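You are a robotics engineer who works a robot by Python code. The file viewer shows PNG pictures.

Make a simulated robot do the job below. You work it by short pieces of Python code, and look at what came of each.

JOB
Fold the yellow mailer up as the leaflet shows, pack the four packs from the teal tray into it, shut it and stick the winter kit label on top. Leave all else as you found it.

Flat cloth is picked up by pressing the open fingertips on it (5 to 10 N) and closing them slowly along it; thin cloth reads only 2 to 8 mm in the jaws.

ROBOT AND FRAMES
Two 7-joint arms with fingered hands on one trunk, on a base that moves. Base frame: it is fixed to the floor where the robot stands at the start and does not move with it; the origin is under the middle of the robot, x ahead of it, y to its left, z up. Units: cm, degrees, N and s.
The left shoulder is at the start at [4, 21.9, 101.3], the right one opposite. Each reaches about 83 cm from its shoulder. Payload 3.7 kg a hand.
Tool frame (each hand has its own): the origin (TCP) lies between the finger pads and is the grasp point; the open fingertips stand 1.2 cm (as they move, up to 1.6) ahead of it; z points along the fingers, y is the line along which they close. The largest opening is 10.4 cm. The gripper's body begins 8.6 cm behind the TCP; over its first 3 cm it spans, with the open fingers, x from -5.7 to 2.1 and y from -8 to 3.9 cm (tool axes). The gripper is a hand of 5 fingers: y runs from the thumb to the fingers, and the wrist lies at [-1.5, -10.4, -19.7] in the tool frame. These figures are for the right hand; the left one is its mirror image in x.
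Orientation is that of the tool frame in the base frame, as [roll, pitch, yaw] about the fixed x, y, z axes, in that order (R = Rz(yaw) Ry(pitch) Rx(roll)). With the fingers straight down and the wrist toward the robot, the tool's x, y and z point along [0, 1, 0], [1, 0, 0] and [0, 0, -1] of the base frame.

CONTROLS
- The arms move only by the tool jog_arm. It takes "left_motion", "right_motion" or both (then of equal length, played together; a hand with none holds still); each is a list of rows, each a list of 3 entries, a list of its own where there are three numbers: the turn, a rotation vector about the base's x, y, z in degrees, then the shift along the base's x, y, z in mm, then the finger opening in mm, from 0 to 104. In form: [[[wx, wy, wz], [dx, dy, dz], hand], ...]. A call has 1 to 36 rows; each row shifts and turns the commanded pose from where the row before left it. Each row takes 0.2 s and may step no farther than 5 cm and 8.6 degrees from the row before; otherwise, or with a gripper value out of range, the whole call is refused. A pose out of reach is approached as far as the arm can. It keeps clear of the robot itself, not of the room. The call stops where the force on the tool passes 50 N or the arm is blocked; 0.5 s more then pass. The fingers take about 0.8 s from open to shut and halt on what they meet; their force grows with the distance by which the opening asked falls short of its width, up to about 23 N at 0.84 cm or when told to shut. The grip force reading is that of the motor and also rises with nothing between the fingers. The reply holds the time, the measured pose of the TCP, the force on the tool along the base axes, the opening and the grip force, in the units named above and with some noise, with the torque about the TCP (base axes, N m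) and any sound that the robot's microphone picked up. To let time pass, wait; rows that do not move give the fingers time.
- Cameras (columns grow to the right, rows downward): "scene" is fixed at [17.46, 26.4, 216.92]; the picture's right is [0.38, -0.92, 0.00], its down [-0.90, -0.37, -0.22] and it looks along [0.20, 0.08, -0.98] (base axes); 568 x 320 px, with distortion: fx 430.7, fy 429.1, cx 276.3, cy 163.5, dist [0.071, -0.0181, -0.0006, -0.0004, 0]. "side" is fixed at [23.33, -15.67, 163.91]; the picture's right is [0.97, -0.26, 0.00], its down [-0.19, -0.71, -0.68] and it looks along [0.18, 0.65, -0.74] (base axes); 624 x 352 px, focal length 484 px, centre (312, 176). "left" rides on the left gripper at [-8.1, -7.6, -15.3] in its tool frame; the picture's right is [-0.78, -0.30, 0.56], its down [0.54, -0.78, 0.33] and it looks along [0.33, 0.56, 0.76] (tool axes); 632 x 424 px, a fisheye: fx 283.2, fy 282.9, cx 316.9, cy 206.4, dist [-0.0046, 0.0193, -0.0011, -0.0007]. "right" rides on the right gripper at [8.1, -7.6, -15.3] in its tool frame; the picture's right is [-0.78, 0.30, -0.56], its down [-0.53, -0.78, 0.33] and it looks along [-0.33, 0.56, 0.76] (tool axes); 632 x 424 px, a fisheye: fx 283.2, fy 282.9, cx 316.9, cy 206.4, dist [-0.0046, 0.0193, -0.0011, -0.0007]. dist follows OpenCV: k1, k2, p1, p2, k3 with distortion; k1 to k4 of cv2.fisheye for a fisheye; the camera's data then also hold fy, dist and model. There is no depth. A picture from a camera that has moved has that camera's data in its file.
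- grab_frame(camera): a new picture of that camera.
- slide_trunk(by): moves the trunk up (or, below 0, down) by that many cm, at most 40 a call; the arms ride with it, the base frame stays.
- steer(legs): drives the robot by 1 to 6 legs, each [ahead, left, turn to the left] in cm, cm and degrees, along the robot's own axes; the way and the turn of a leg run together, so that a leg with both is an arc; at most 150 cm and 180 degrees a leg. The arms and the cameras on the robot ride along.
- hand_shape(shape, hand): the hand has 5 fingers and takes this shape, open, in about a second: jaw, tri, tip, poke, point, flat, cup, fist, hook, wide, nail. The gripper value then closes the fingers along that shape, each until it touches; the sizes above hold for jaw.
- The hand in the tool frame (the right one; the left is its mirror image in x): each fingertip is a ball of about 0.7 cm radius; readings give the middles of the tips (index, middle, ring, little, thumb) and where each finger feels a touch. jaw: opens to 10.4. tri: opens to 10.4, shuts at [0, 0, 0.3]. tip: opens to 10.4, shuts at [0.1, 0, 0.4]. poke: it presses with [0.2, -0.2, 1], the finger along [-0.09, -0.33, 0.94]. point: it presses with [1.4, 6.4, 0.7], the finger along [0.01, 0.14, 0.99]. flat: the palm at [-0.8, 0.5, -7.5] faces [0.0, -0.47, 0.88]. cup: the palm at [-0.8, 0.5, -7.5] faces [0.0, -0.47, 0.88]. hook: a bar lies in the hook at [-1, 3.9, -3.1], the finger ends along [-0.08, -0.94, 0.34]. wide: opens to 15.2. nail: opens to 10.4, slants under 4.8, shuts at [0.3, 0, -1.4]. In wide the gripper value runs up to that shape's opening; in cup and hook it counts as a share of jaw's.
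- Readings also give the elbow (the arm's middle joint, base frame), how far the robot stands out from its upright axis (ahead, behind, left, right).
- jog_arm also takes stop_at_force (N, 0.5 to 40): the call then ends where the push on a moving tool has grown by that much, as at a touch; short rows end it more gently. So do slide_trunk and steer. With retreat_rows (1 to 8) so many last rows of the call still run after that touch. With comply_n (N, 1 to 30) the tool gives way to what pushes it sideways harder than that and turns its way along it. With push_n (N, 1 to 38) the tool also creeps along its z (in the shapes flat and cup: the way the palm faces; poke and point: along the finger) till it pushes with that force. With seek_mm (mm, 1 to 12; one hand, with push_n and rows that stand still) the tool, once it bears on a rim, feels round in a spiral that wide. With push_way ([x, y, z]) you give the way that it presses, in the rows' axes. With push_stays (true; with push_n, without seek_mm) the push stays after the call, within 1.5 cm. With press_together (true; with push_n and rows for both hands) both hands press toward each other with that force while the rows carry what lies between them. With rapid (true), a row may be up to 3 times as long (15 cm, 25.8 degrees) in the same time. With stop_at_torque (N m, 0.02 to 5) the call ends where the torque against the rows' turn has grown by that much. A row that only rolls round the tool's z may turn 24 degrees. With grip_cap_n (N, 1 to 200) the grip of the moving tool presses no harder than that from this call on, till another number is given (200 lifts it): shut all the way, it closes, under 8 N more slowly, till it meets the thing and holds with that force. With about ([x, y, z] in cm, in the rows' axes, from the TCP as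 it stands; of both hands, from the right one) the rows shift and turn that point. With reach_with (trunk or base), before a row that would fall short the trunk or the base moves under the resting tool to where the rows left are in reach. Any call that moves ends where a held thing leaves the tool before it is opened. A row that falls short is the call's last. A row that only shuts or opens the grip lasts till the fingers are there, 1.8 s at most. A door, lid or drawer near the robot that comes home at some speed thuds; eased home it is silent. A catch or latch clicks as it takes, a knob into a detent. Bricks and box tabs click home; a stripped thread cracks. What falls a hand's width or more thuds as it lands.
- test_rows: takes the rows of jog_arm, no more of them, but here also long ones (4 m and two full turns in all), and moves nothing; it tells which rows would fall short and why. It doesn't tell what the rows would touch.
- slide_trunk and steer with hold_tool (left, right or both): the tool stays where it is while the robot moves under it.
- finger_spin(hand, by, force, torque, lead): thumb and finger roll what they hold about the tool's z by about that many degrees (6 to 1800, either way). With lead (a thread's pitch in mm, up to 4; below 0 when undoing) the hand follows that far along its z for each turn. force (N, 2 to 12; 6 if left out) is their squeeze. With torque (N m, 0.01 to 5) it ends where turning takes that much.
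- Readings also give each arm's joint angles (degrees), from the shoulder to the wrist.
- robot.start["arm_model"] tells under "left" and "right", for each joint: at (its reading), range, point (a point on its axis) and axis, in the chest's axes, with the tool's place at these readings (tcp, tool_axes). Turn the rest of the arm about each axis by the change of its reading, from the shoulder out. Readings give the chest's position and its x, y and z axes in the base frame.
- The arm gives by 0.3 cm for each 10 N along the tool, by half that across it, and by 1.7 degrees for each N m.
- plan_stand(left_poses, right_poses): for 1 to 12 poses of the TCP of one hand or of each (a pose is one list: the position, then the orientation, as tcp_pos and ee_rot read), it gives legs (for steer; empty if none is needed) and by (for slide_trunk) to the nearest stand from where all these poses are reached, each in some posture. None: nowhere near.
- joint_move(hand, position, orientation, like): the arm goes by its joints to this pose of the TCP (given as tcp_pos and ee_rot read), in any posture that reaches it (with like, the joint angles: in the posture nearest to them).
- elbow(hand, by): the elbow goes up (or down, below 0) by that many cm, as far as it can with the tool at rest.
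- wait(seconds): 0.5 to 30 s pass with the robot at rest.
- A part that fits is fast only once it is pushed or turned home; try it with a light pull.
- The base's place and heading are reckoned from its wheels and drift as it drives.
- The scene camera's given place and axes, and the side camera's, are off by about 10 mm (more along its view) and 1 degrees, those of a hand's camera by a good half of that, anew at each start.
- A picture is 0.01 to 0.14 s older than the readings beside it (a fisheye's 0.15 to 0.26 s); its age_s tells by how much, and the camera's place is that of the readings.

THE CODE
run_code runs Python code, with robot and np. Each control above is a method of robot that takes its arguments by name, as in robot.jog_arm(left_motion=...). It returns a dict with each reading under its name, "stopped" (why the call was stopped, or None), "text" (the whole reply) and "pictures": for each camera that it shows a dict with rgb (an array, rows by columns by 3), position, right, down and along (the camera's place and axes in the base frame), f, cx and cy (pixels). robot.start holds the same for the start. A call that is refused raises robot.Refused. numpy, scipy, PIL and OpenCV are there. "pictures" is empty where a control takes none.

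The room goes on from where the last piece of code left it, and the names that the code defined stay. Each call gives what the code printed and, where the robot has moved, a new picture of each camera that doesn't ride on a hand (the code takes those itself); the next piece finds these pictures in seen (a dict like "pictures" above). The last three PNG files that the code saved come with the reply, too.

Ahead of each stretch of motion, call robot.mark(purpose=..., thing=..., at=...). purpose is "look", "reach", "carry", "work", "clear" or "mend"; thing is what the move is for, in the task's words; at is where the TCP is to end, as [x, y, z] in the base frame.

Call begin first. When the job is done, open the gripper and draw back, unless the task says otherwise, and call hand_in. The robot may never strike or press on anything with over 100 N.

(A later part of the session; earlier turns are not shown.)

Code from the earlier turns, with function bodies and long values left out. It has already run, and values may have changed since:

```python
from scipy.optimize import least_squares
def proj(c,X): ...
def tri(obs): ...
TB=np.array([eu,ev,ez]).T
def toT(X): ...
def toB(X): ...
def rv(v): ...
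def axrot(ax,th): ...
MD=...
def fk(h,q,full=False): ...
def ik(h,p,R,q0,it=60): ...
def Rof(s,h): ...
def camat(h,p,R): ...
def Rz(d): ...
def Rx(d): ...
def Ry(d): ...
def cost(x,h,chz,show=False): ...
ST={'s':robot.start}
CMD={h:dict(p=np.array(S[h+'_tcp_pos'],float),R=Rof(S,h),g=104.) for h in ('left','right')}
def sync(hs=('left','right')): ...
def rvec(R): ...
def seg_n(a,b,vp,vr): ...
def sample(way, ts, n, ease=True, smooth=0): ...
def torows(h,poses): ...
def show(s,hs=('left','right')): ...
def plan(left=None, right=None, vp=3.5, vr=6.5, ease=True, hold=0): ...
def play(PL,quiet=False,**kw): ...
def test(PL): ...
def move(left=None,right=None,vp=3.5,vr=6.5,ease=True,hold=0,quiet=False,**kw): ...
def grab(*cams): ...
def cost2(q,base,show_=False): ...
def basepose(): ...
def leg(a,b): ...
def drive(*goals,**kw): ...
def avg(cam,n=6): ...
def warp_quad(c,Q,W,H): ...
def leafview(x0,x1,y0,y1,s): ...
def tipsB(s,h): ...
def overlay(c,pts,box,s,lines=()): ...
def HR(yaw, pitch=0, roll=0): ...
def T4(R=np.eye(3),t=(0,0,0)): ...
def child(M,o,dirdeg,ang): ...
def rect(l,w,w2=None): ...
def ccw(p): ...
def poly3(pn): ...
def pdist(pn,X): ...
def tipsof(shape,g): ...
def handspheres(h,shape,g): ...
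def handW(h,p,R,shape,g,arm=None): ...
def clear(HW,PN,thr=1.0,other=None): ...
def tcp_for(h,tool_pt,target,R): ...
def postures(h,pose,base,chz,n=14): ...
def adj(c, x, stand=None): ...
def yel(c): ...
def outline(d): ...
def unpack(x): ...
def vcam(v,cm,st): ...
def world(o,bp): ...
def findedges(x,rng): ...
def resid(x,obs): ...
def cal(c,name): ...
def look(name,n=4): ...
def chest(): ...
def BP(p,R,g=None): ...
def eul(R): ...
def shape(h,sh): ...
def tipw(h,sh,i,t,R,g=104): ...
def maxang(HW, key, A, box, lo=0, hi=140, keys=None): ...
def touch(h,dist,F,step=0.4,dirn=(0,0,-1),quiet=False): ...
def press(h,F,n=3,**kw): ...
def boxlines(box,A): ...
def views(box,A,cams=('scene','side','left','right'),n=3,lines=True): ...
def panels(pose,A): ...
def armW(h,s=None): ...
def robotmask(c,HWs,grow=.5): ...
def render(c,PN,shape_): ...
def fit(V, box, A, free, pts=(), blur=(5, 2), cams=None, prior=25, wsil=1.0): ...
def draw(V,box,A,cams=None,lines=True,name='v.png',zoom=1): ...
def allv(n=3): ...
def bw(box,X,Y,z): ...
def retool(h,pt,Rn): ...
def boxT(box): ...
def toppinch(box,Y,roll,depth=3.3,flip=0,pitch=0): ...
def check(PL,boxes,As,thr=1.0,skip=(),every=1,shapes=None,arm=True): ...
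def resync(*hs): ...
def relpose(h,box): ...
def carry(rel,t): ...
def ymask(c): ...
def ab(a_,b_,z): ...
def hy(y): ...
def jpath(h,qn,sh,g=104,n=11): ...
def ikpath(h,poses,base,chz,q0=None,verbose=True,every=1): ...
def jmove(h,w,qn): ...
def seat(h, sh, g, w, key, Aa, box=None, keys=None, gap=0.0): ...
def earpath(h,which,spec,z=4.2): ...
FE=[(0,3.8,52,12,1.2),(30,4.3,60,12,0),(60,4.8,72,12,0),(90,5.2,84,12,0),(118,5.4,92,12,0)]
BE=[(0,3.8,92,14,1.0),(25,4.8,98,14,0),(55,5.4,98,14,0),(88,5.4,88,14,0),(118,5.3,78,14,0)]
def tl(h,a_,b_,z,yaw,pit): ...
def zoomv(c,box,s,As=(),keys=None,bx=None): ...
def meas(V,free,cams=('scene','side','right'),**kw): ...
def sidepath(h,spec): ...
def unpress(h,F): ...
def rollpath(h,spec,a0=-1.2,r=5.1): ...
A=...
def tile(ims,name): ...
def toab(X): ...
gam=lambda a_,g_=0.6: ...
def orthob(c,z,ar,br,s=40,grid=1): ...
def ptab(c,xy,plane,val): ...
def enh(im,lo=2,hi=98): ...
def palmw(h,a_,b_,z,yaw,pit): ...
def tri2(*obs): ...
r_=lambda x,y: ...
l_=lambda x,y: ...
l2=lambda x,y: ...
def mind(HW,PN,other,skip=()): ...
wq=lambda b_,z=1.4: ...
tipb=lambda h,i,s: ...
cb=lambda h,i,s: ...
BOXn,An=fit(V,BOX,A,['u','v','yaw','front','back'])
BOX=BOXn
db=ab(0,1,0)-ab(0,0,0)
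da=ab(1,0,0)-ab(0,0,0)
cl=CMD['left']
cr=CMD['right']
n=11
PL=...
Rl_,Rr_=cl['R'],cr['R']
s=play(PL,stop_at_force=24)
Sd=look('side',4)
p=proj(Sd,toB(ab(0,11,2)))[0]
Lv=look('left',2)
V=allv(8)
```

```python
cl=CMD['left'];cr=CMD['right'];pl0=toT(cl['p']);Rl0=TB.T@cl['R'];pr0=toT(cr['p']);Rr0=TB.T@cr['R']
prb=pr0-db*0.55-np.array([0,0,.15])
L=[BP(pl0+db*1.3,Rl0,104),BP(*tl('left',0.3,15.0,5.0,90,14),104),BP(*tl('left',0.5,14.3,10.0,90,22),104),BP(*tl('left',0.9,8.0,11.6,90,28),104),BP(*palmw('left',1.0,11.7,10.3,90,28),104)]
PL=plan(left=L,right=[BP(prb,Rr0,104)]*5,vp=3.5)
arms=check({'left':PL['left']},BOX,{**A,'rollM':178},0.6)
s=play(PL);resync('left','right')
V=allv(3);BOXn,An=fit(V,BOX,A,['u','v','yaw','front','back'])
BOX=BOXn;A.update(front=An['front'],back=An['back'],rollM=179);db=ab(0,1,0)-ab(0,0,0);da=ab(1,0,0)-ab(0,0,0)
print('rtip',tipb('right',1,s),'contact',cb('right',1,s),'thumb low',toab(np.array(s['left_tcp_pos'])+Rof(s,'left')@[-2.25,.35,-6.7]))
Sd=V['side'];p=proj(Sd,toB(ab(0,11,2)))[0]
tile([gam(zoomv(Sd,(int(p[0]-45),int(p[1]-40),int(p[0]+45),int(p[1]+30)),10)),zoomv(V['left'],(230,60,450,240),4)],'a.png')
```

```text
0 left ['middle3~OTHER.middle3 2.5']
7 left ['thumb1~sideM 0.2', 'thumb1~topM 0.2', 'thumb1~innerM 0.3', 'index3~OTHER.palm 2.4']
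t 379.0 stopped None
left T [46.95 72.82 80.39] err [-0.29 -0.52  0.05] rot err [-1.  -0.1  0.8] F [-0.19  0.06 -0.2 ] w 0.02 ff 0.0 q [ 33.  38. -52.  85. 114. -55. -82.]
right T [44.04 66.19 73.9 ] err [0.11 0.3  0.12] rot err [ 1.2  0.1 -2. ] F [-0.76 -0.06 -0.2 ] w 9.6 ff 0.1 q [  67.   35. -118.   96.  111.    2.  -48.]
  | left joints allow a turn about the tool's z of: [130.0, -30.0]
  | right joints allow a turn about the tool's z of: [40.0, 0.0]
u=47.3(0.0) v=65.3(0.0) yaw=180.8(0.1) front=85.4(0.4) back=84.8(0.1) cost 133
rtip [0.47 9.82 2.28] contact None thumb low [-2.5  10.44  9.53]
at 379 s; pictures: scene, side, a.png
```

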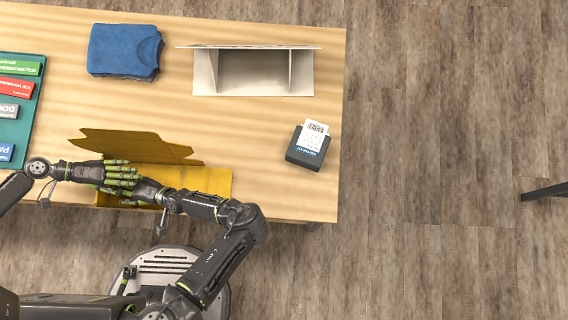

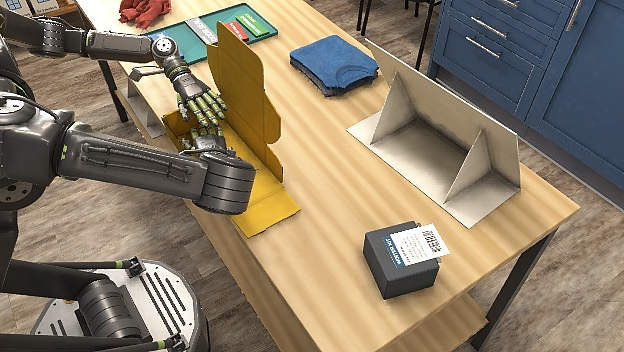

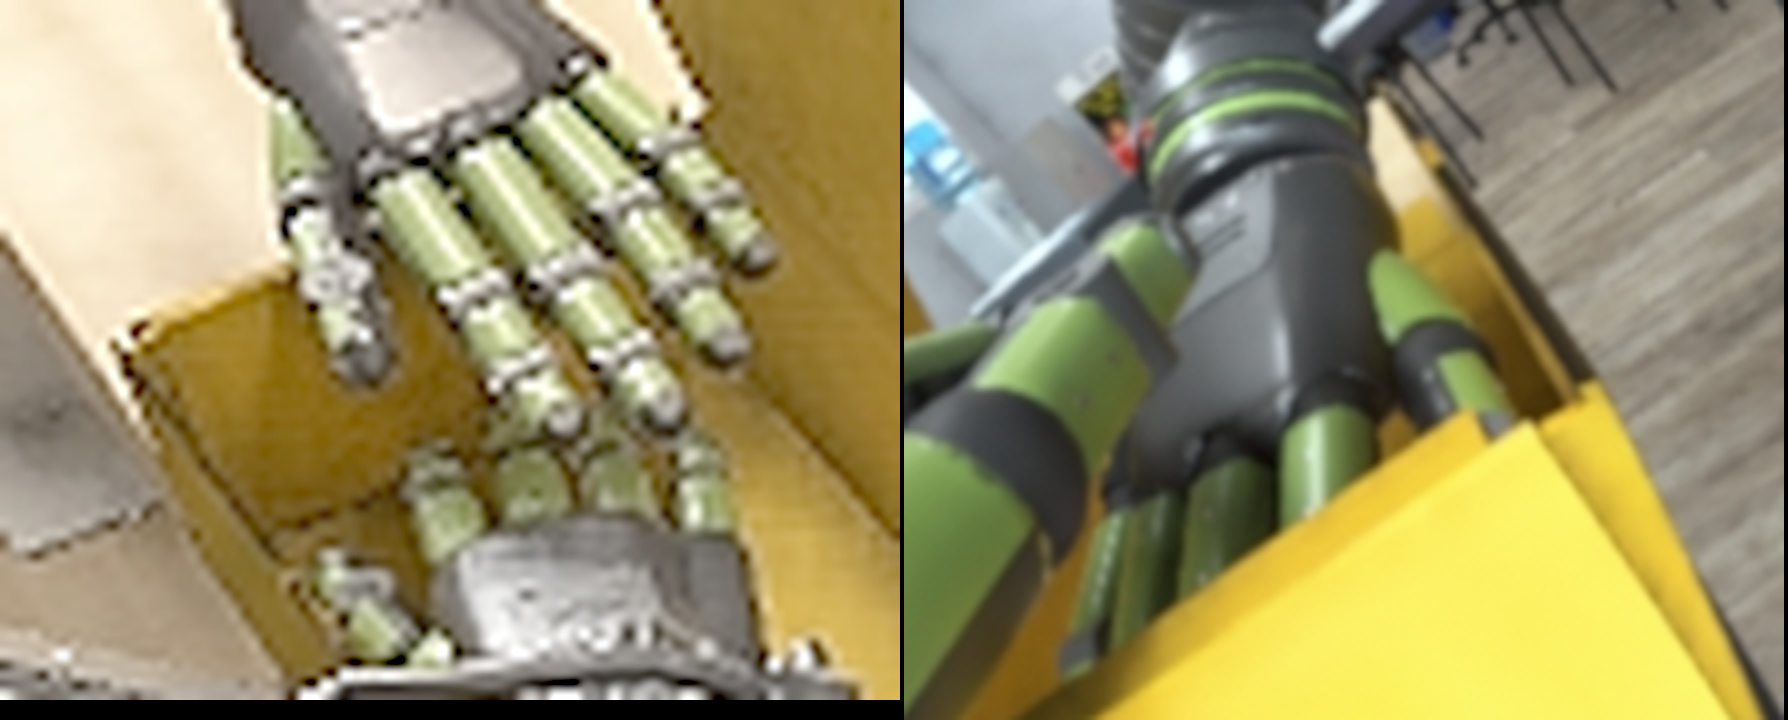

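```python
cl=CMD['left'];pl0=toT(cl['p']);Rl0=TB.T@cl['R']
s=move(left=[BP(pl0+db*0.75+da*0.7-[0,0,1.0],Rl0,104)],vp=1.0,quiet=True)
s=press('left',35,n=6)
print('left contact',cb('left',4,s))
Lv=look('left',3);Sd=look('side',4);p=proj(Sd,toB(ab(0,11,2)))[0]
tile([gam(zoomv(Sd,(int(p[0]-45),int(p[1]-40),int(p[0]+45),int(p[1]+30)),10)),zoomv(Lv,(230,30,450,210),4)],'a.png')
```

```text
t 381.6 stopped None
left T [47.63 73.6  78.81] err [-0.01  0.02 -0.58] rot err [-0.5  0.4  1.1] F [-6.08  3.24 33.5 ] w 0.02 ff 0.0 q [ 33.  36. -52.  80. 114. -57. -84.]
  | left_mean force: [-5.22, 0.27, 24.25]
  | left_still pressing with: 35
  | left_touch: [-, -, -, -, [-2.2, 0.12, -7.01]]
  | right_mean force: [0.07, 0.09, 0.04]
  | left joints allow a turn about the tool's z of: [120.0, -40.0]
  | heard: click, click
left contact [-1.74 11.47  8.16]
at 382 s; pictures: scene, side, a.png
```

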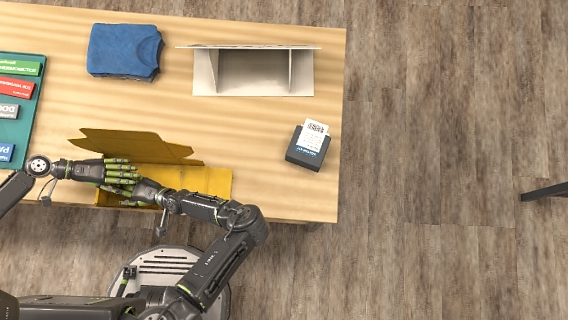

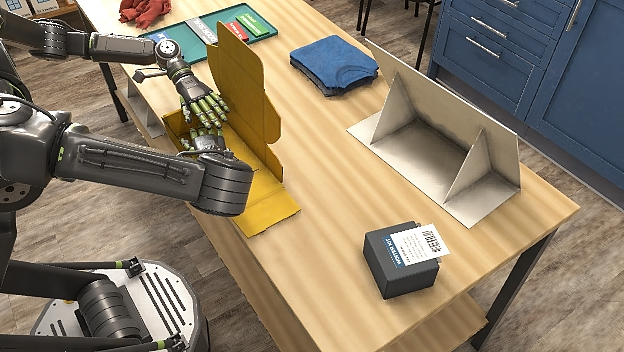

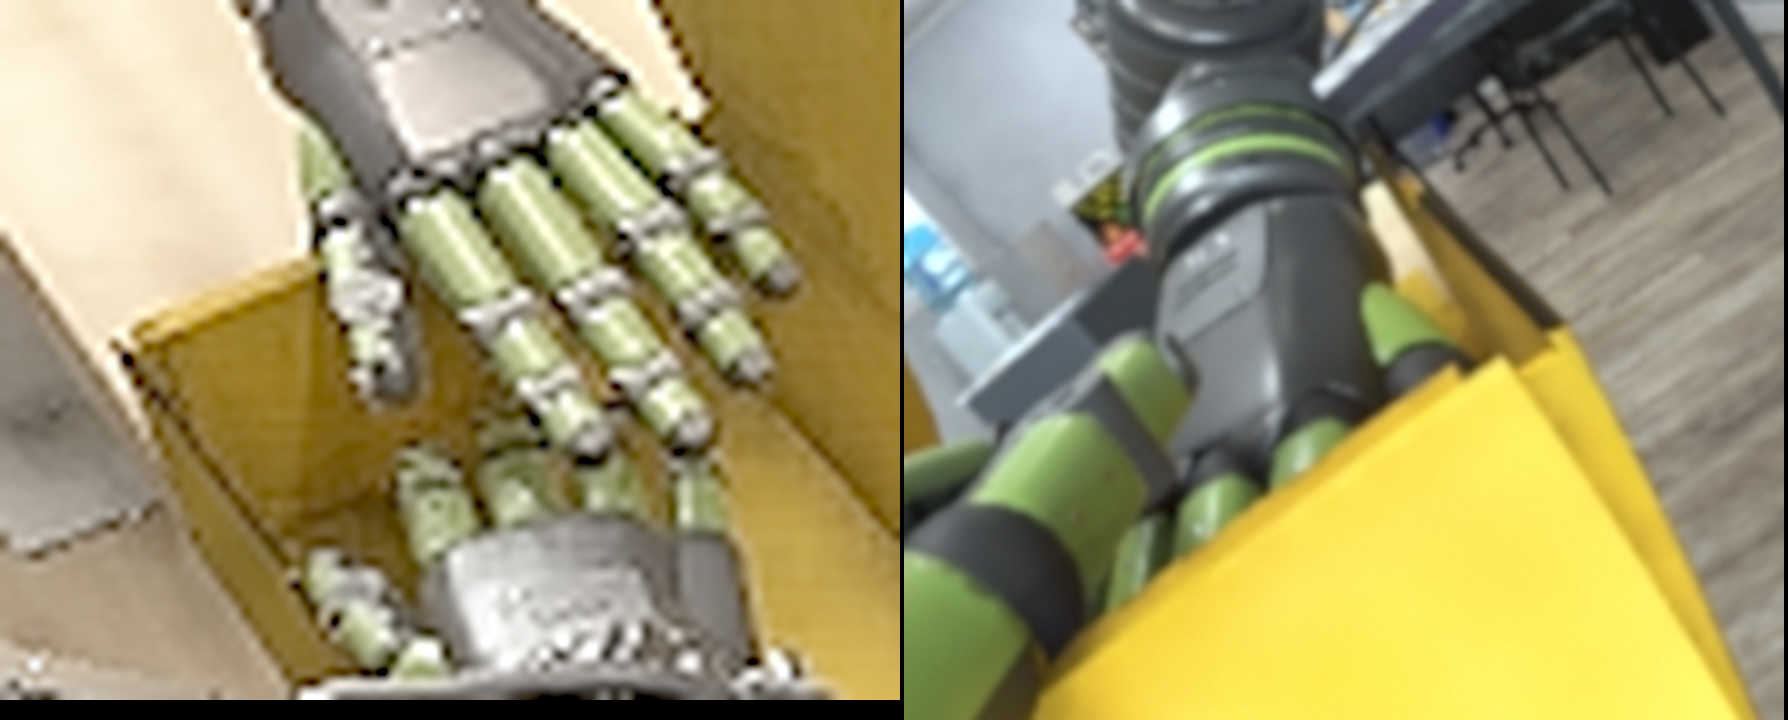

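```python
def refit(keys=('u','v','yaw','front','back'),n=3):
    global BOX,db,da,V
    V=allv(n);b_,An=fit(V,BOX,A,list(keys));BOX=b_;A.update({k:An[k] for k in keys if k in An});db=ab(0,1,0)-ab(0,0,0);da=ab(1,0,0)-ab(0,0,0)
A.update(rollM=180,feM=90,beM=90);refit();BASE,CHZ=chest()
FEw=earpath('right','f',FE)
ex=[tl('right',0.3,-1,2.6,81,15),tl('right',-1.0,7,7.0,78,12),tl('right',-4.5,12,10.8,66,12),tl('right',-10.2,15.3,10.0,54,12)]
ex=[tl('right',0.3,-2,2.6,81,15),tl('right',-0.8,5,5.5,79,12),tl('right',-4.5,11.5,10.8,66,12),tl('right',-10.3,15.3,10.2,54,12)]
PL1=plan(right=[BP(*w,104) for w in ex+[FEw[0]]],vp=4.0)
arms=check(PL1,BOX,A,1.0);print(len(PL1['right']),test(PL1))
for o in arms['right'][::2]: print(o[0].round(),o[2][3].round(),o[2][5].round())
```

```text
u=47.4(0.0) v=65.4(0.0) yaw=180.8(0.1) front=84.5(0.4) back=85.1(0.1) cost 126
feP 0 ring3 2.8 []
feP 30 ring3 0.6 []
feP 60 middle3 0.1 []
feP 90 middle3 -0.1 []
feP 120 middle3 -0.3 []
0 right ['index3~base 1.0', 'wrist~front 1.0', 'palm~OTHER.middle3 1.7']
1 right ['ring1~OTHER.middle3 2.5']
4 right ['thumb3~front 0.7']
5 right ['thumb3~front 0.4', 'thumb3~feP 0.7']
10 right ['ring3~feP 0.7']
12 right hand would fall short: row 11 (row 11: joint 3 at its end (1 is at the shoulder); short by 2.9 cm and 1.0 degrees; another posture of the arm reaches the last pose; with reach_with the robot looks for a place from which the rows are in reach)
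right fingertips at the last pose, as now bent (base frame): [[16.3, 58.1, 81.1], [18.9, 58.4, 81.0], [20.6, 56.8, 81.2], [21.8, 53.6, 81.8], [12.1, 55.0, 82.4]]
[  62.   38. -108.   94.  113.   -9.  -57.] [ 32.  27. 106.] [42. 49. 90.]
[ 56.  47. -96.  92. 122. -25. -75.] [ 28.  23. 106.] [45. 42. 91.]
[ 60.  59. -96. 100. 121. -29. -73.] [ 25.  18. 110.] [43. 36. 95.]
[  63.   76. -100.  117.  113.  -21.  -59.] [ 18.  14. 114.] [36. 32. 99.]
[  59.   90. -106.  130.   93.   -9.  -41.] [ 11.  13. 117.] [ 27.  30. 100.]
[  67.   88. -128.  127.  106.    6.  -59.] [ 11.  13. 117.] [23. 30. 95.]
at 382 s; pictures: scene, side
```

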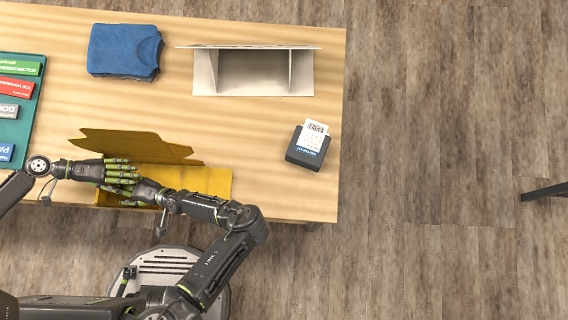

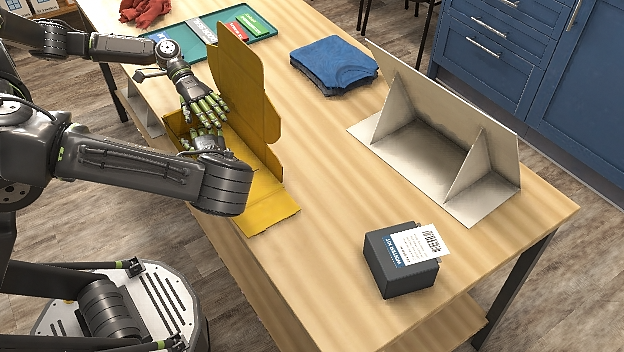

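```python
def family(h,w,base=None,chz=None,j3s=range(-140,41,20),q0=None):
    base=base or BASE;chz=chz or CHZ;Rb=Rz(base[2]);o=np.array([base[0],base[1],chz]);pl=Rb.T@(w[0]-o);Rl=Rb.T@w[1];rng=MD[h]['rng'];out=[]
    q=np.array(q0 if q0 is not None else ST['s'][h+'_joint angles'],float)
    js=sorted(j3s,key=lambda j:abs(j-q[2]));done={}
    for j3 in js:
        qs=q if not done else done[min(done,key=lambda k:abs(k-j3))]
        def f(x):
            pc,Rc,_,_=fk(h,x,True);return np.r_[(pc-pl)*3,rvec(Rl@Rc.T)*60,(x[2]-j3)*.3,(x-qs)/300]
        r_=least_squares(f,np.clip(qs,rng[:,0]+1.1,rng[:,1]-1.1),bounds=(rng[:,0]+1,rng[:,1]-1));x=r_.x;pc,Rc,pts,_=fk(h,x,True);done[j3]=x
        if np.linalg.norm(pc-pl)<.3 and np.degrees(np.linalg.norm(rvec(Rl@Rc.T)))<1.5: out.append((j3,x,pts@Rb.T+o))
    for j3,x,P in sorted(out,key=lambda t:t[0]): print(x.round(),'elbow',P[3].round(),'wrist',P[5].round())
    return {j3:x for j3,x,P in out}
print('FE0');f0=family('right',FEw[0])
print('above');f1=family('right',ex[-1])
print('FE end');f2=family('right',FEw[-1])
print('left now',ST['s']['left_joint angles'],BASE,CHZ)
```

```text
FE0
[  75.   84. -140.  125.  103.   11.  -55.] elbow [ 13.  13. 116.] wrist [22. 30. 94.]
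[  56.   85. -120.  125.  105.    9.  -58.] elbow [ 12.  13. 116.] wrist [22. 30. 94.]
[  37.   86. -100.  125.  107.    7.  -62.] elbow [ 12.  13. 115.] wrist [22. 30. 94.]
[ 18.  86. -80. 125. 110.   6. -66.] elbow [ 11.  13. 115.] wrist [22. 30. 94.]
[ -1.  85. -60. 125. 117.   4. -73.] elbow [ 10.  13. 115.] wrist [22. 30. 94.]
[-20.  84. -40. 125. 140.   3. -97.] elbow [  9.  13. 114.] wrist [22. 30. 94.]
[-47.  62.  -0. 125.  80. -22. -48.] elbow [ -0.  16. 107.] wrist [22. 30. 94.]
[-37.  21.  20. 125.  71. -66. -64.] elbow [-7. 32. 94.] wrist [22. 30. 94.]
[ -20.   -9.   40.  125.   56. -100.  -80.] elbow [-1. 48. 89.] wrist [22. 30. 94.]
above
[  91.   96. -140.  133.   78.   -8.  -30.] elbow [  7.  13. 117.] wrist [ 24.  30. 100.]
[  69.   94. -120.  133.   74.   -6.  -25.] elbow [  8.  13. 118.] wrist [ 24.  30. 100.]
[  48.   94. -100.  133.   68.   -4.  -18.] elbow [  9.  13. 119.] wrist [ 24.  30. 100.]
[ 28.  94. -80. 133.  58.  -3.  -7.] elbow [ 10.  13. 119.] wrist [ 24.  30. 100.]
[  7.  94. -60. 133.  26.  -2.  25.] elbow [ 10.  13. 120.] wrist [ 24.  30. 100.]
[-15.  96. -40. 133. -50.  -3. 102.] elbow [ 11.  13. 120.] wrist [ 24.  30. 100.]
[-40. 104. -20. 133. -80. -11. 136.] elbow [ 15.  13. 123.] wrist [ 24.  30. 100.]
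[-64.  76.  20. 133. -98.  17. 143.] elbow [  4.  13. 114.] wrist [ 24.  30. 100.]
FE end
[  85.   53. -132.   88.  163.  -38. -115.] elbow [ 29.  20. 116.] wrist [46. 32. 94.]
[  77.   56. -120.   87.  153.  -41. -109.] elbow [ 28.  19. 113.] wrist [46. 31. 94.]
[  63.   58. -100.   87.  138.  -46.  -99.] elbow [ 25.  19. 110.] wrist [46. 31. 94.]
[ 49.  58. -80.  87. 126. -52. -92.] elbow [ 23.  19. 107.] wrist [46. 31. 94.]
[ 36.  56. -60.  87. 114. -59. -87.] elbow [ 21.  19. 104.] wrist [46. 31. 94.]
[ 24.  49. -40.  87. 103. -68. -83.] elbow [ 19.  21. 100.] wrist [46. 31. 94.]
[ 16.  39. -20.  87.  90. -82. -82.] elbow [18. 25. 95.] wrist [46. 31. 94.]
[ 12.  23.  -0.  87.  72. -99. -84.] elbow [17. 32. 91.] wrist [46. 31. 94.]
[  15.    7.   18.   87.   53. -114.  -93.] elbow [19. 40. 89.] wrist [46. 31. 94.]
left now [33.2, 35.6, -51.7, 80.1, 114.3, -56.8, -84.2] (np.float64(4.526839257542401), np.float64(66.41438568816527), np.float64(0.9103052775395881)) 118.9
at 382 s; pictures: none, as the robot has not moved
```

```python
FE2=[(0,2.6,64,12,1.2),(30,3.8,67,12,0),(60,4.7,75,12,0),(90,5.2,84,12,0),(120,5.2,92,12,0)]
FEw=earpath('right','f',FE2)
for w in FEw: print([toab(toB(w[0]+w[1]@t)).round(1) for t in tipsof('flat',104)[1:4]])
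f0=family('right',FEw[0],j3s=range(-120,-30,20))
ex=[tl('right',0.3,-2,2.6,81,15),tl('right',-0.6,5,6.0,80,12),tl('right',-4.5,11,11.2,72,12),tl('right',-11.6,13.8,10.2,65,12)]
f1=family('right',ex[-1],j3s=range(-120,-30,20));print();f1=family('right',ex[1],j3s=range(-120,-30,20))
PL1=plan(right=[BP(*w,104) for w in ex+FEw],vp=4.0);print(len(PL1['right']),test(PL1))
```

```text
feP 0 little3 3.8 []
feP 30 ring3 0.9 []
feP 60 middle3 0.1 []
feP 90 middle3 -0.1 []
feP 120 middle3 -0.3 []
[array([-12.3, -14.5,   3.8]), array([-10.6, -16.3,   4. ]), array([ -9.9, -19.6,   4.4])]
[array([ -7.2, -16. ,   4.1]), array([ -5.4, -17.8,   4.3]), array([ -4.6, -21. ,   4.7])]
[array([ -4. , -15. ,   4.2]), array([ -2. , -16.6,   4.4]), array([ -0.7, -19.6,   4.8])]
[array([ -2.4, -12.6,   4.2]), array([ -0.2, -13.8,   4.4]), array([  1.6, -16.6,   4.8])]
[array([-2.8, -9.8,  4.2]), array([ -0.4, -10.6,   4.4]), array([  1.7, -13.2,   4.8])]
[  61.   84. -119.  120.  163.   -8. -121.] elbow [ 13.  13. 116.] wrist [26. 29. 94.]
[  42.   85. -100.  120.  155.   -8. -114.] elbow [ 12.  13. 115.] wrist [25. 29. 94.]
[  24.   85.  -80.  120.  143.   -9. -103.] elbow [ 12.  13. 114.] wrist [25. 29. 94.]
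[  5.  84. -60. 120. 133. -11. -94.] elbow [ 11.  13. 114.] wrist [25. 29. 94.]
[-13.  82. -40. 120. 123. -13. -85.] elbow [  9.  13. 113.] wrist [25. 29. 94.]
[  73.   92. -120.  129.  118.  -15.  -71.] elbow [ 10.  13. 118.] wrist [ 27.  29. 100.]
[  53.   92. -100.  129.  119.  -14.  -73.] elbow [ 10.  13. 118.] wrist [ 27.  29. 100.]
[ 33.  92. -80. 129. 121. -14. -74.] elbow [ 10.  13. 118.] wrist [ 27.  29. 100.]
[ 12.  92. -60. 129. 122. -13. -76.] elbow [ 10.  13. 118.] wrist [ 27.  29. 100.]
[ -8.  93. -40. 129. 125. -12. -78.] elbow [ 11.  13. 119.] wrist [ 27.  29. 100.]

[  78.   56. -120.  100.  145.  -23.  -90.] elbow [ 28.  19. 114.] wrist [43. 36. 96.]
[  64.   59. -100.  100.  125.  -29.  -75.] elbow [ 25.  19. 111.] wrist [43. 36. 96.]
[ 49.  59. -80. 100. 113. -36. -68.] elbow [ 23.  18. 107.] wrist [43. 36. 96.]
[ 34.  56. -60. 100. 102. -45. -64.] elbow [ 21.  19. 104.] wrist [43. 36. 96.]
[ 21.  49. -40. 100.  93. -56. -62.] elbow [18. 21. 99.] wrist [43. 36. 96.]
17 every row is in reach
right fingertips at the last pose, as now bent (base frame): [[23.1, 65.3, 81.3], [24.9, 67.1, 81.2], [27.3, 66.9, 81.4], [30.2, 65.3, 82.1], [21.9, 60.2, 82.7]]
at 382 s; pictures: scene, side
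```

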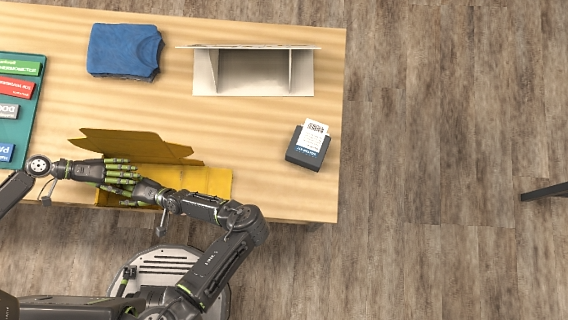

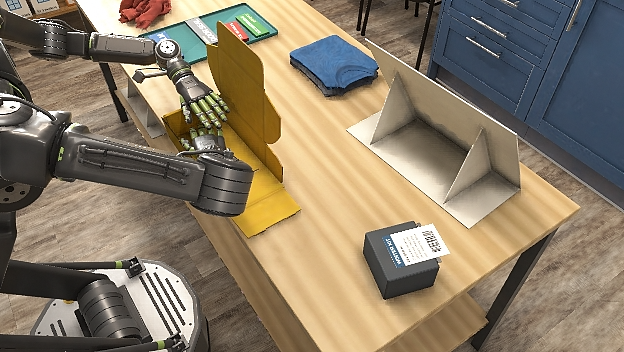

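```python
def chain(h,*segs):
    c0=dict(CMD[h]);out=[]
    for ws,kw in segs:
        P=plan(**{h:[BP(w[0],w[1],w[2] if len(w)>2 else None) for w in ws]},**kw)[h];out+=P;CMD[h].update(p=P[-1][0],R=P[-1][1],g=P[-1][2])
    CMD[h].update(c0);return {h:out}
FEw=earpath('right','f',[(0,2.2,64,12,1.2)]+FE2[1:])
PL1=chain('right',(ex+[FEw[0]],dict(vp=4.0)),(FEw[1:],dict(vp=2.2)))
n1=len(chain('right',(ex+[FEw[0]],dict(vp=4.0)))['right'])
check({'right':PL1['right'][:n1]},BOX,A,0.8,arm=False);print(n1,len(PL1['right']));t_=test(PL1);print(t_)
if t_.startswith('every'):
    robot.mark(purpose='reach',thing='right front ear of the mailer',at=toB(FEw[0][0]).tolist())
    s=play({'right':PL1['right'][:n1]})
    if not s['stopped']:
        robot.mark(purpose='work',thing='right front ear of the mailer',at=toB(FEw[-1][0]).tolist())
        s=play({'right':PL1['right'][n1:]})
    A['feP']=120;refit(('u','v','yaw','front','back'));draw(V,BOX,A)
```

```text
feP 0 little3 3.9 []
feP 30 ring3 0.9 []
feP 60 middle3 0.1 []
feP 90 middle3 -0.1 []
feP 120 middle3 -0.3 []
0 right ['palm~OTHER.middle3 1.7']
1 right ['ring1~OTHER.middle3 2.5']
10 right ['little3~feP 0.8']
12 21
every row is in reach
right fingertips at the last pose, as now bent (base frame): [[23.1, 65.2, 81.3], [24.9, 67.1, 81.2], [27.3, 66.9, 81.4], [30.2, 65.3, 82.0], [22.0, 60.1, 82.6]]
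t 385.3 stopped None
right T [30.37 42.37 76.54] err [ 0.25 -0.15 -0.03] rot err [ 1.1 -0.3 -1.9] F [0.1  0.28 0.  ] w 9.6 ff 0.0 q [  29.   85.  -87.  120.  163.   -7. -122.]
  | left_still pressing with: 35
  | left_touch: [-, -, -, -, [-2.19, 0.1, -7.0]]
  | right joints allow a turn about the tool's z of: [0.0, -230.0]
t 388.4 stopped None
right T [44.4  45.46 76.95] err [ 0.14 -0.04  0.03] rot err [ 1.3  0.2 -2.2] F [ 0.25 -0.19 -0.1 ] w 9.6 ff 0.1 q [ 52.  60. -85.  88. 131. -48. -95.]
  | left_still pressing with: 35
  | left_touch: [-, -, -, -, [-2.11, -0.04, -7.14]]
  | right_touch: [[1.54, 10.42, -2.35], -, -, -, -]
  | right joints allow a turn about the tool's z of: [40.0, -130.0]
u=47.3(0.0) v=65.5(0.0) yaw=180.6(0.1) front=85.5(0.5) back=85.1(0.1) cost 198
at 389 s; pictures: scene, side, v.png
```

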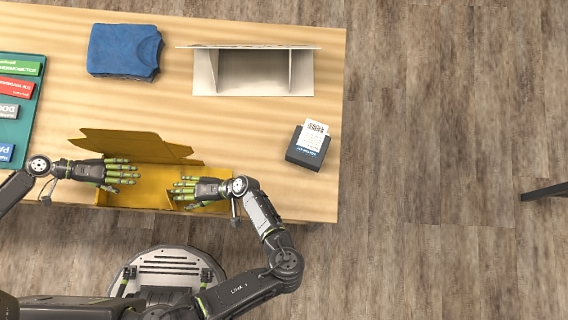

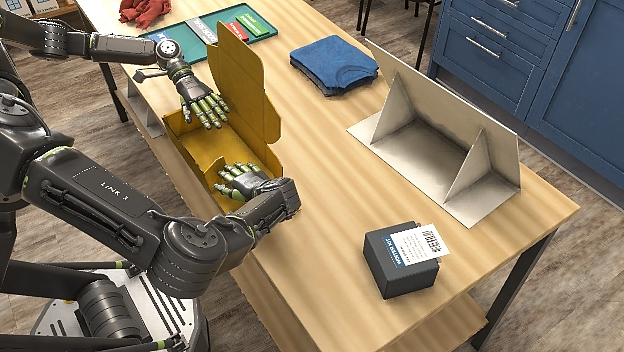

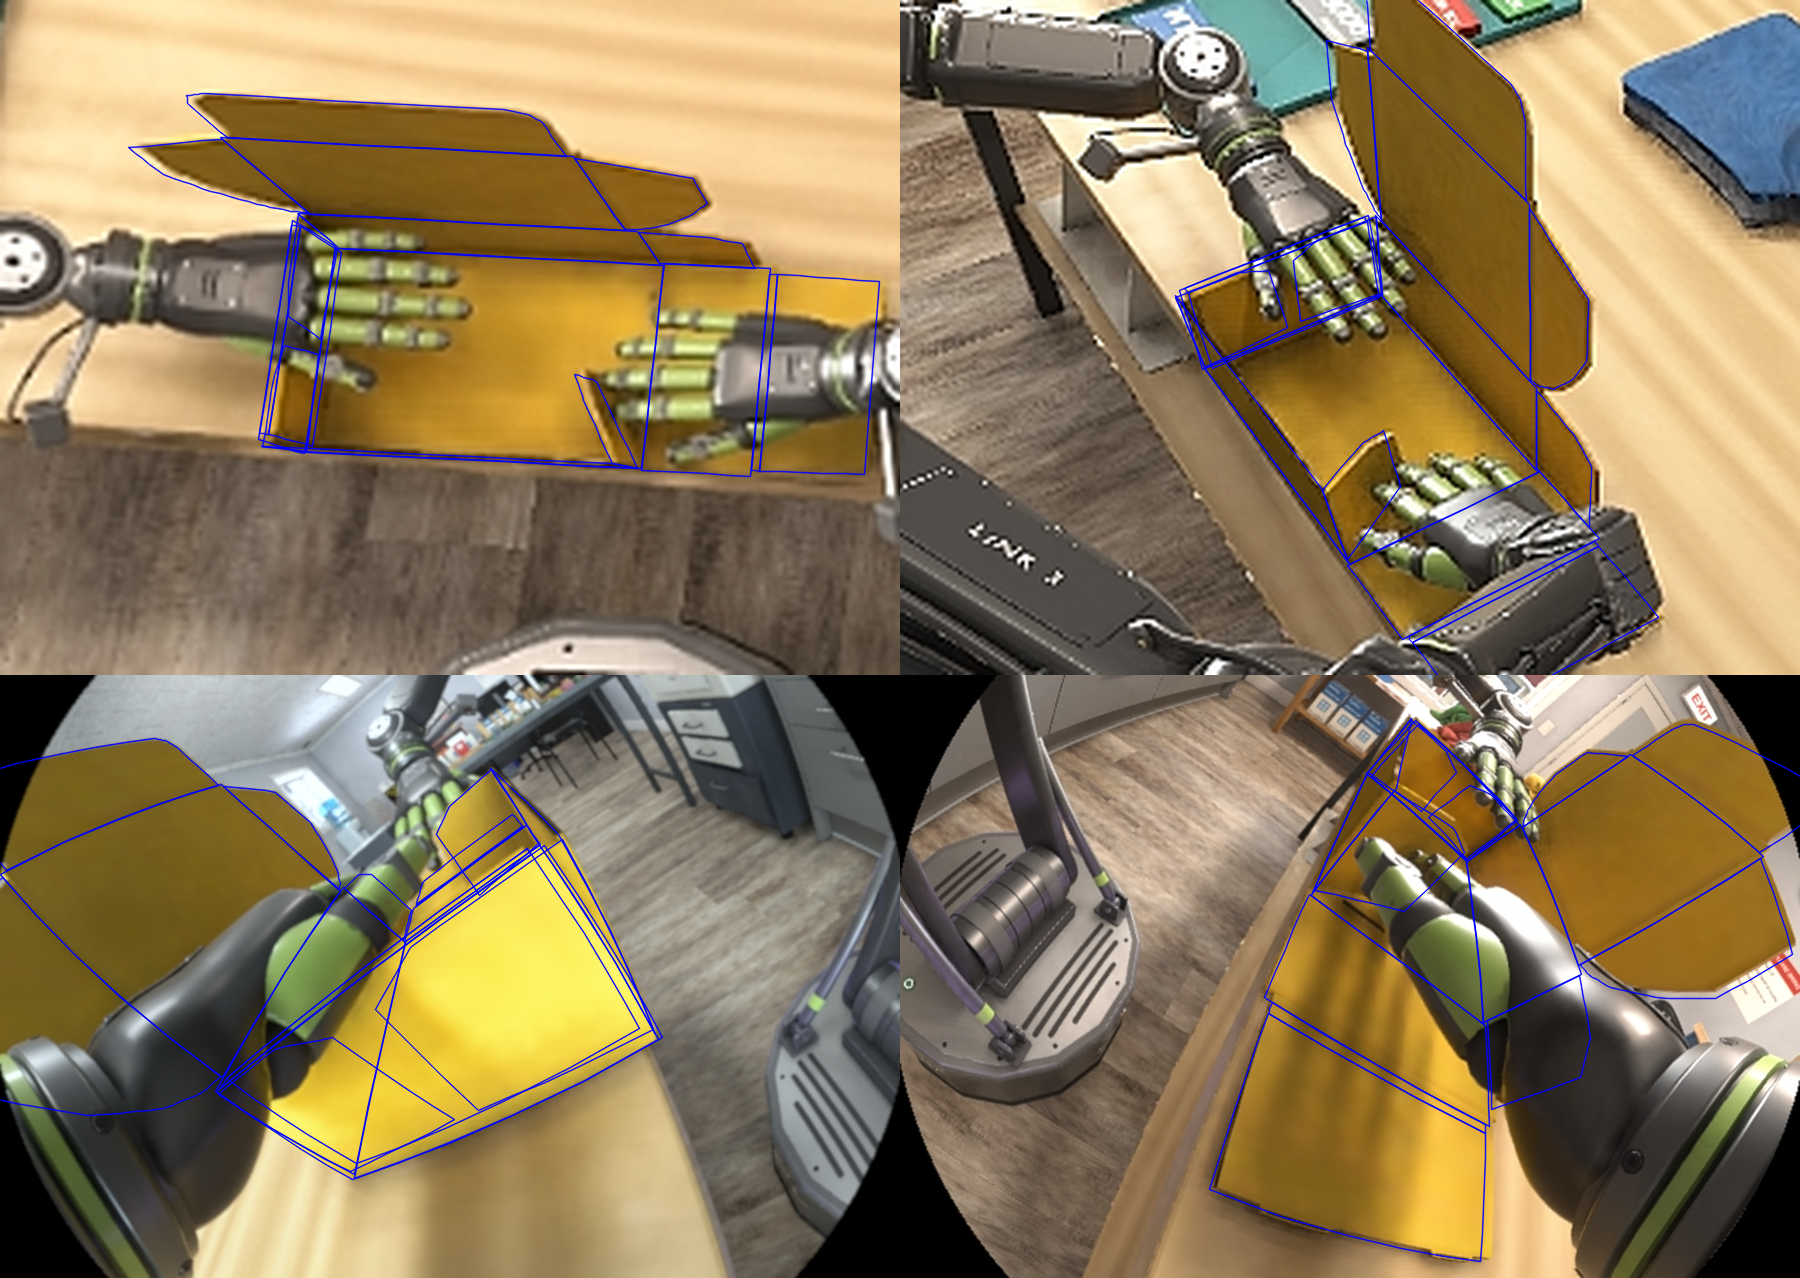

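```python
A['feP']=92
BEw=earpath('right','b',BE)
tr=[tl('right',-1.5,15.5,4.2,90,13),tl('right',3,21.5,4.2,90,14),tl('right',10.8,21.5,4.2,92,14),BEw[0]]
PL1=chain('right',(tr,dict(vp=4.0)))
check(PL1,BOX,A,0.8,arm=True);t_=test(PL1);print(len(PL1['right']),t_)
if t_.startswith('every'):
    robot.mark(purpose='reach',thing='right back ear of the mailer',at=toB(BEw[0][0]).tolist())
    s=play(PL1);refit(('u','v','yaw','feP'));draw(V,BOX,A)
```

```text
beP 0 index2 3.3 []
beP 25 index3 1.1 []
beP 55 middle3 0.1 []
beP 88 middle3 -0.1 []
beP 123 middle3 -0.3 ['index3~feP 0.3']
0 right ['middle3~feP -0.6']
5 right ['IK [  62.   28.  -82.    9.  137.  -89. -124.]']
6 right ['index3~beP 0.8']
8 right hand would fall short: row 6 (row 6: the arm is stretched; short by 1.4 cm and 0.0 degrees; another posture of the arm reaches the last pose; with reach_with the robot looks for a place from which the rows are in reach)
right fingertips at the last pose, as now bent (base frame): [[38.7, 64.7, 81.0], [40.4, 66.4, 80.8], [42.8, 66.2, 81.0], [45.7, 64.7, 81.6], [37.4, 59.5, 82.2]]
at 389 s; pictures: scene, side
```

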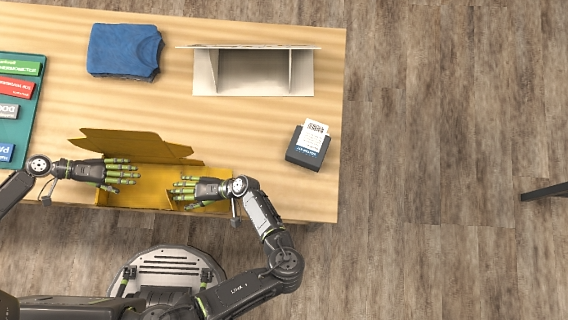

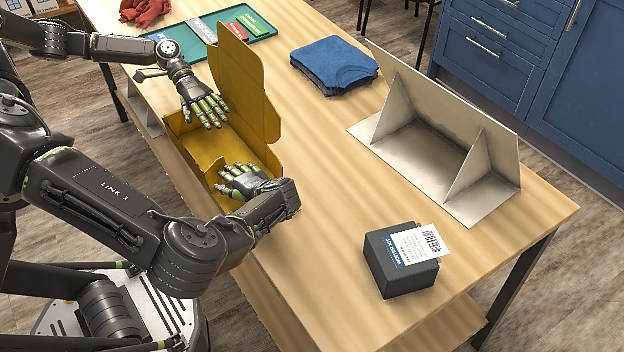

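```python
BE2=[(0,3.0,85,9,1.0),(25,4.6,93,11,0),(55,5.4,97,13,0),(88,5.4,88,14,0),(123,5.2,78,14,0)]
BEw=earpath('right','b',BE2)
for w in BEw[:2]: print([toab(toB(w[0]+w[1]@t)).round(1) for t in tipsof('flat',104)[[0,1,4]]])
tr=[tl('right',-1.5,15.5,4.2,88,12),tl('right',3,21.0,4.2,82,10),tl('right',11.0,21.0,4.2,80,8),BEw[0]]
PL1=chain('right',(tr,dict(vp=4.0)))
arms=check(PL1,BOX,A,0.8,arm=True);t_=test(PL1);print(len(PL1['right']),t_);print([o[0].round() for o in arms['right'][-4:]])
```

```text
beP 0 thumb3 5.0 []
beP 25 index3 1.3 []
beP 55 middle3 0.1 []
beP 88 middle3 -0.1 []
beP 123 middle3 -0.3 ['index3~feP 0.3']
[array([ 11.3, -16.1,   3.7]), array([ 13.5, -14.8,   3.8]), array([  8. , -19.7,   5.7])]
[array([  5.7, -18.5,   4. ]), array([  7.6, -16.9,   4.1]), array([  2.9, -22.6,   5.8])]
0 right ['middle3~feP -0.7']
7 right ['thumb3~beP -0.0']
8 every row is in reach
right fingertips at the last pose, as now bent (base frame): [[39.8, 66.2, 81.0], [41.7, 67.7, 80.7], [44.1, 67.2, 81.0], [46.8, 65.4, 81.8], [37.9, 61.3, 82.5]]
[array([ 58.,  54., -82.,  59., 134., -62., -99.]), array([  60.,   47.,  -83.,   50.,  134.,  -65., -100.]), array([  62.,   40.,  -83.,   44.,  133.,  -67., -101.]), array([  62.,   37.,  -83.,   40.,  133.,  -68., -102.])]
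at 389 s; pictures: scene, side
```

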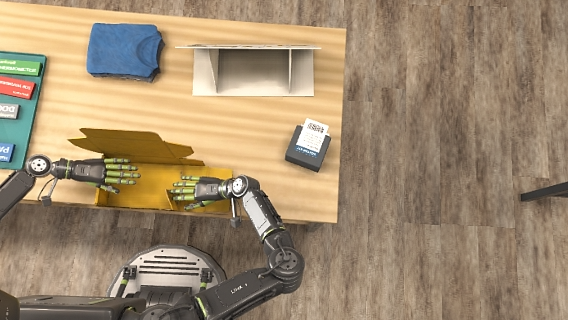

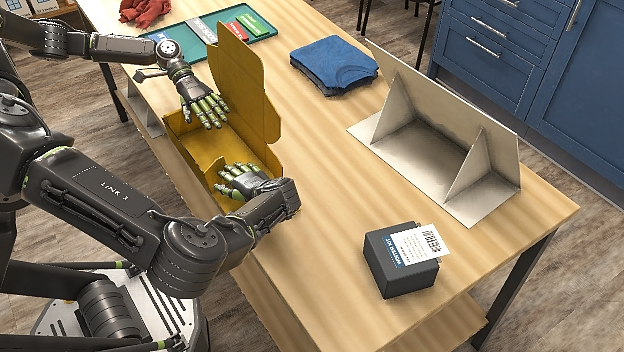

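```python
BE2[0]=(0,4.3,86,9,0.8)
BEw=earpath('right','b',BE2)
print([toab(toB(BEw[0][0]+BEw[0][1]@t)).round(1) for t in tipsof('flat',104)[[0,1,4]]])
tr=[tl('right',-1.5,15.5,4.2,88,12),tl('right',3,21.0,4.2,82,10),tl('right',11.2,20.8,4.2,81,8),BEw[0]]
PL1=chain('right',(tr,dict(vp=4.0)))
arms=check(PL1,BOX,A,0.7,arm=True);t_=test(PL1);print(len(PL1['right']),t_)
if t_.startswith('every'):
    robot.mark(purpose='reach',thing='right back ear of the mailer',at=toB(BEw[0][0]).tolist())
    s=play(PL1);refit(('u','v','yaw','feP'));draw(V,BOX,A)
```

```text
beP 0 index2 3.5 []
beP 25 index3 1.3 []
beP 55 middle3 0.1 []
beP 88 middle3 -0.1 []
beP 123 middle3 -0.3 ['index3~feP 0.3']
[array([  9.8, -17.4,   3.8]), array([ 11.9, -16.2,   3.9]), array([  6.6, -21.1,   5.8])]
0 right ['middle3~feP -0.8']
8 every row is in reach
right fingertips at the last pose, as now bent (base frame): [[38.8, 64.4, 81.1], [40.7, 66.0, 80.8], [43.1, 65.6, 81.1], [45.8, 63.7, 81.9], [37.0, 59.5, 82.6]]
t 390.7 stopped None
right T [57.72 39.54 77.04] err [-0.06  0.18 -0.13] rot err [ 1.2 -0.2 -1.9] F [ 0.25 -0.19 -0.9 ] w 0.01 ff 0.1 q [  60.   41.  -81.   46.  133.  -67. -102.]
  | left_still pressing with: 35
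  | left_touch: [-, -, -, -, [-2.31, -0.03, -7.15]]
  | right joints allow a turn about the tool's z of: [50.0, -20.0]
u=47.4(0.0) v=65.3(0.0) yaw=179.7(0.1) feP=88.6(17.2) cost 226
at 391 s; pictures: scene, side, v.png
```

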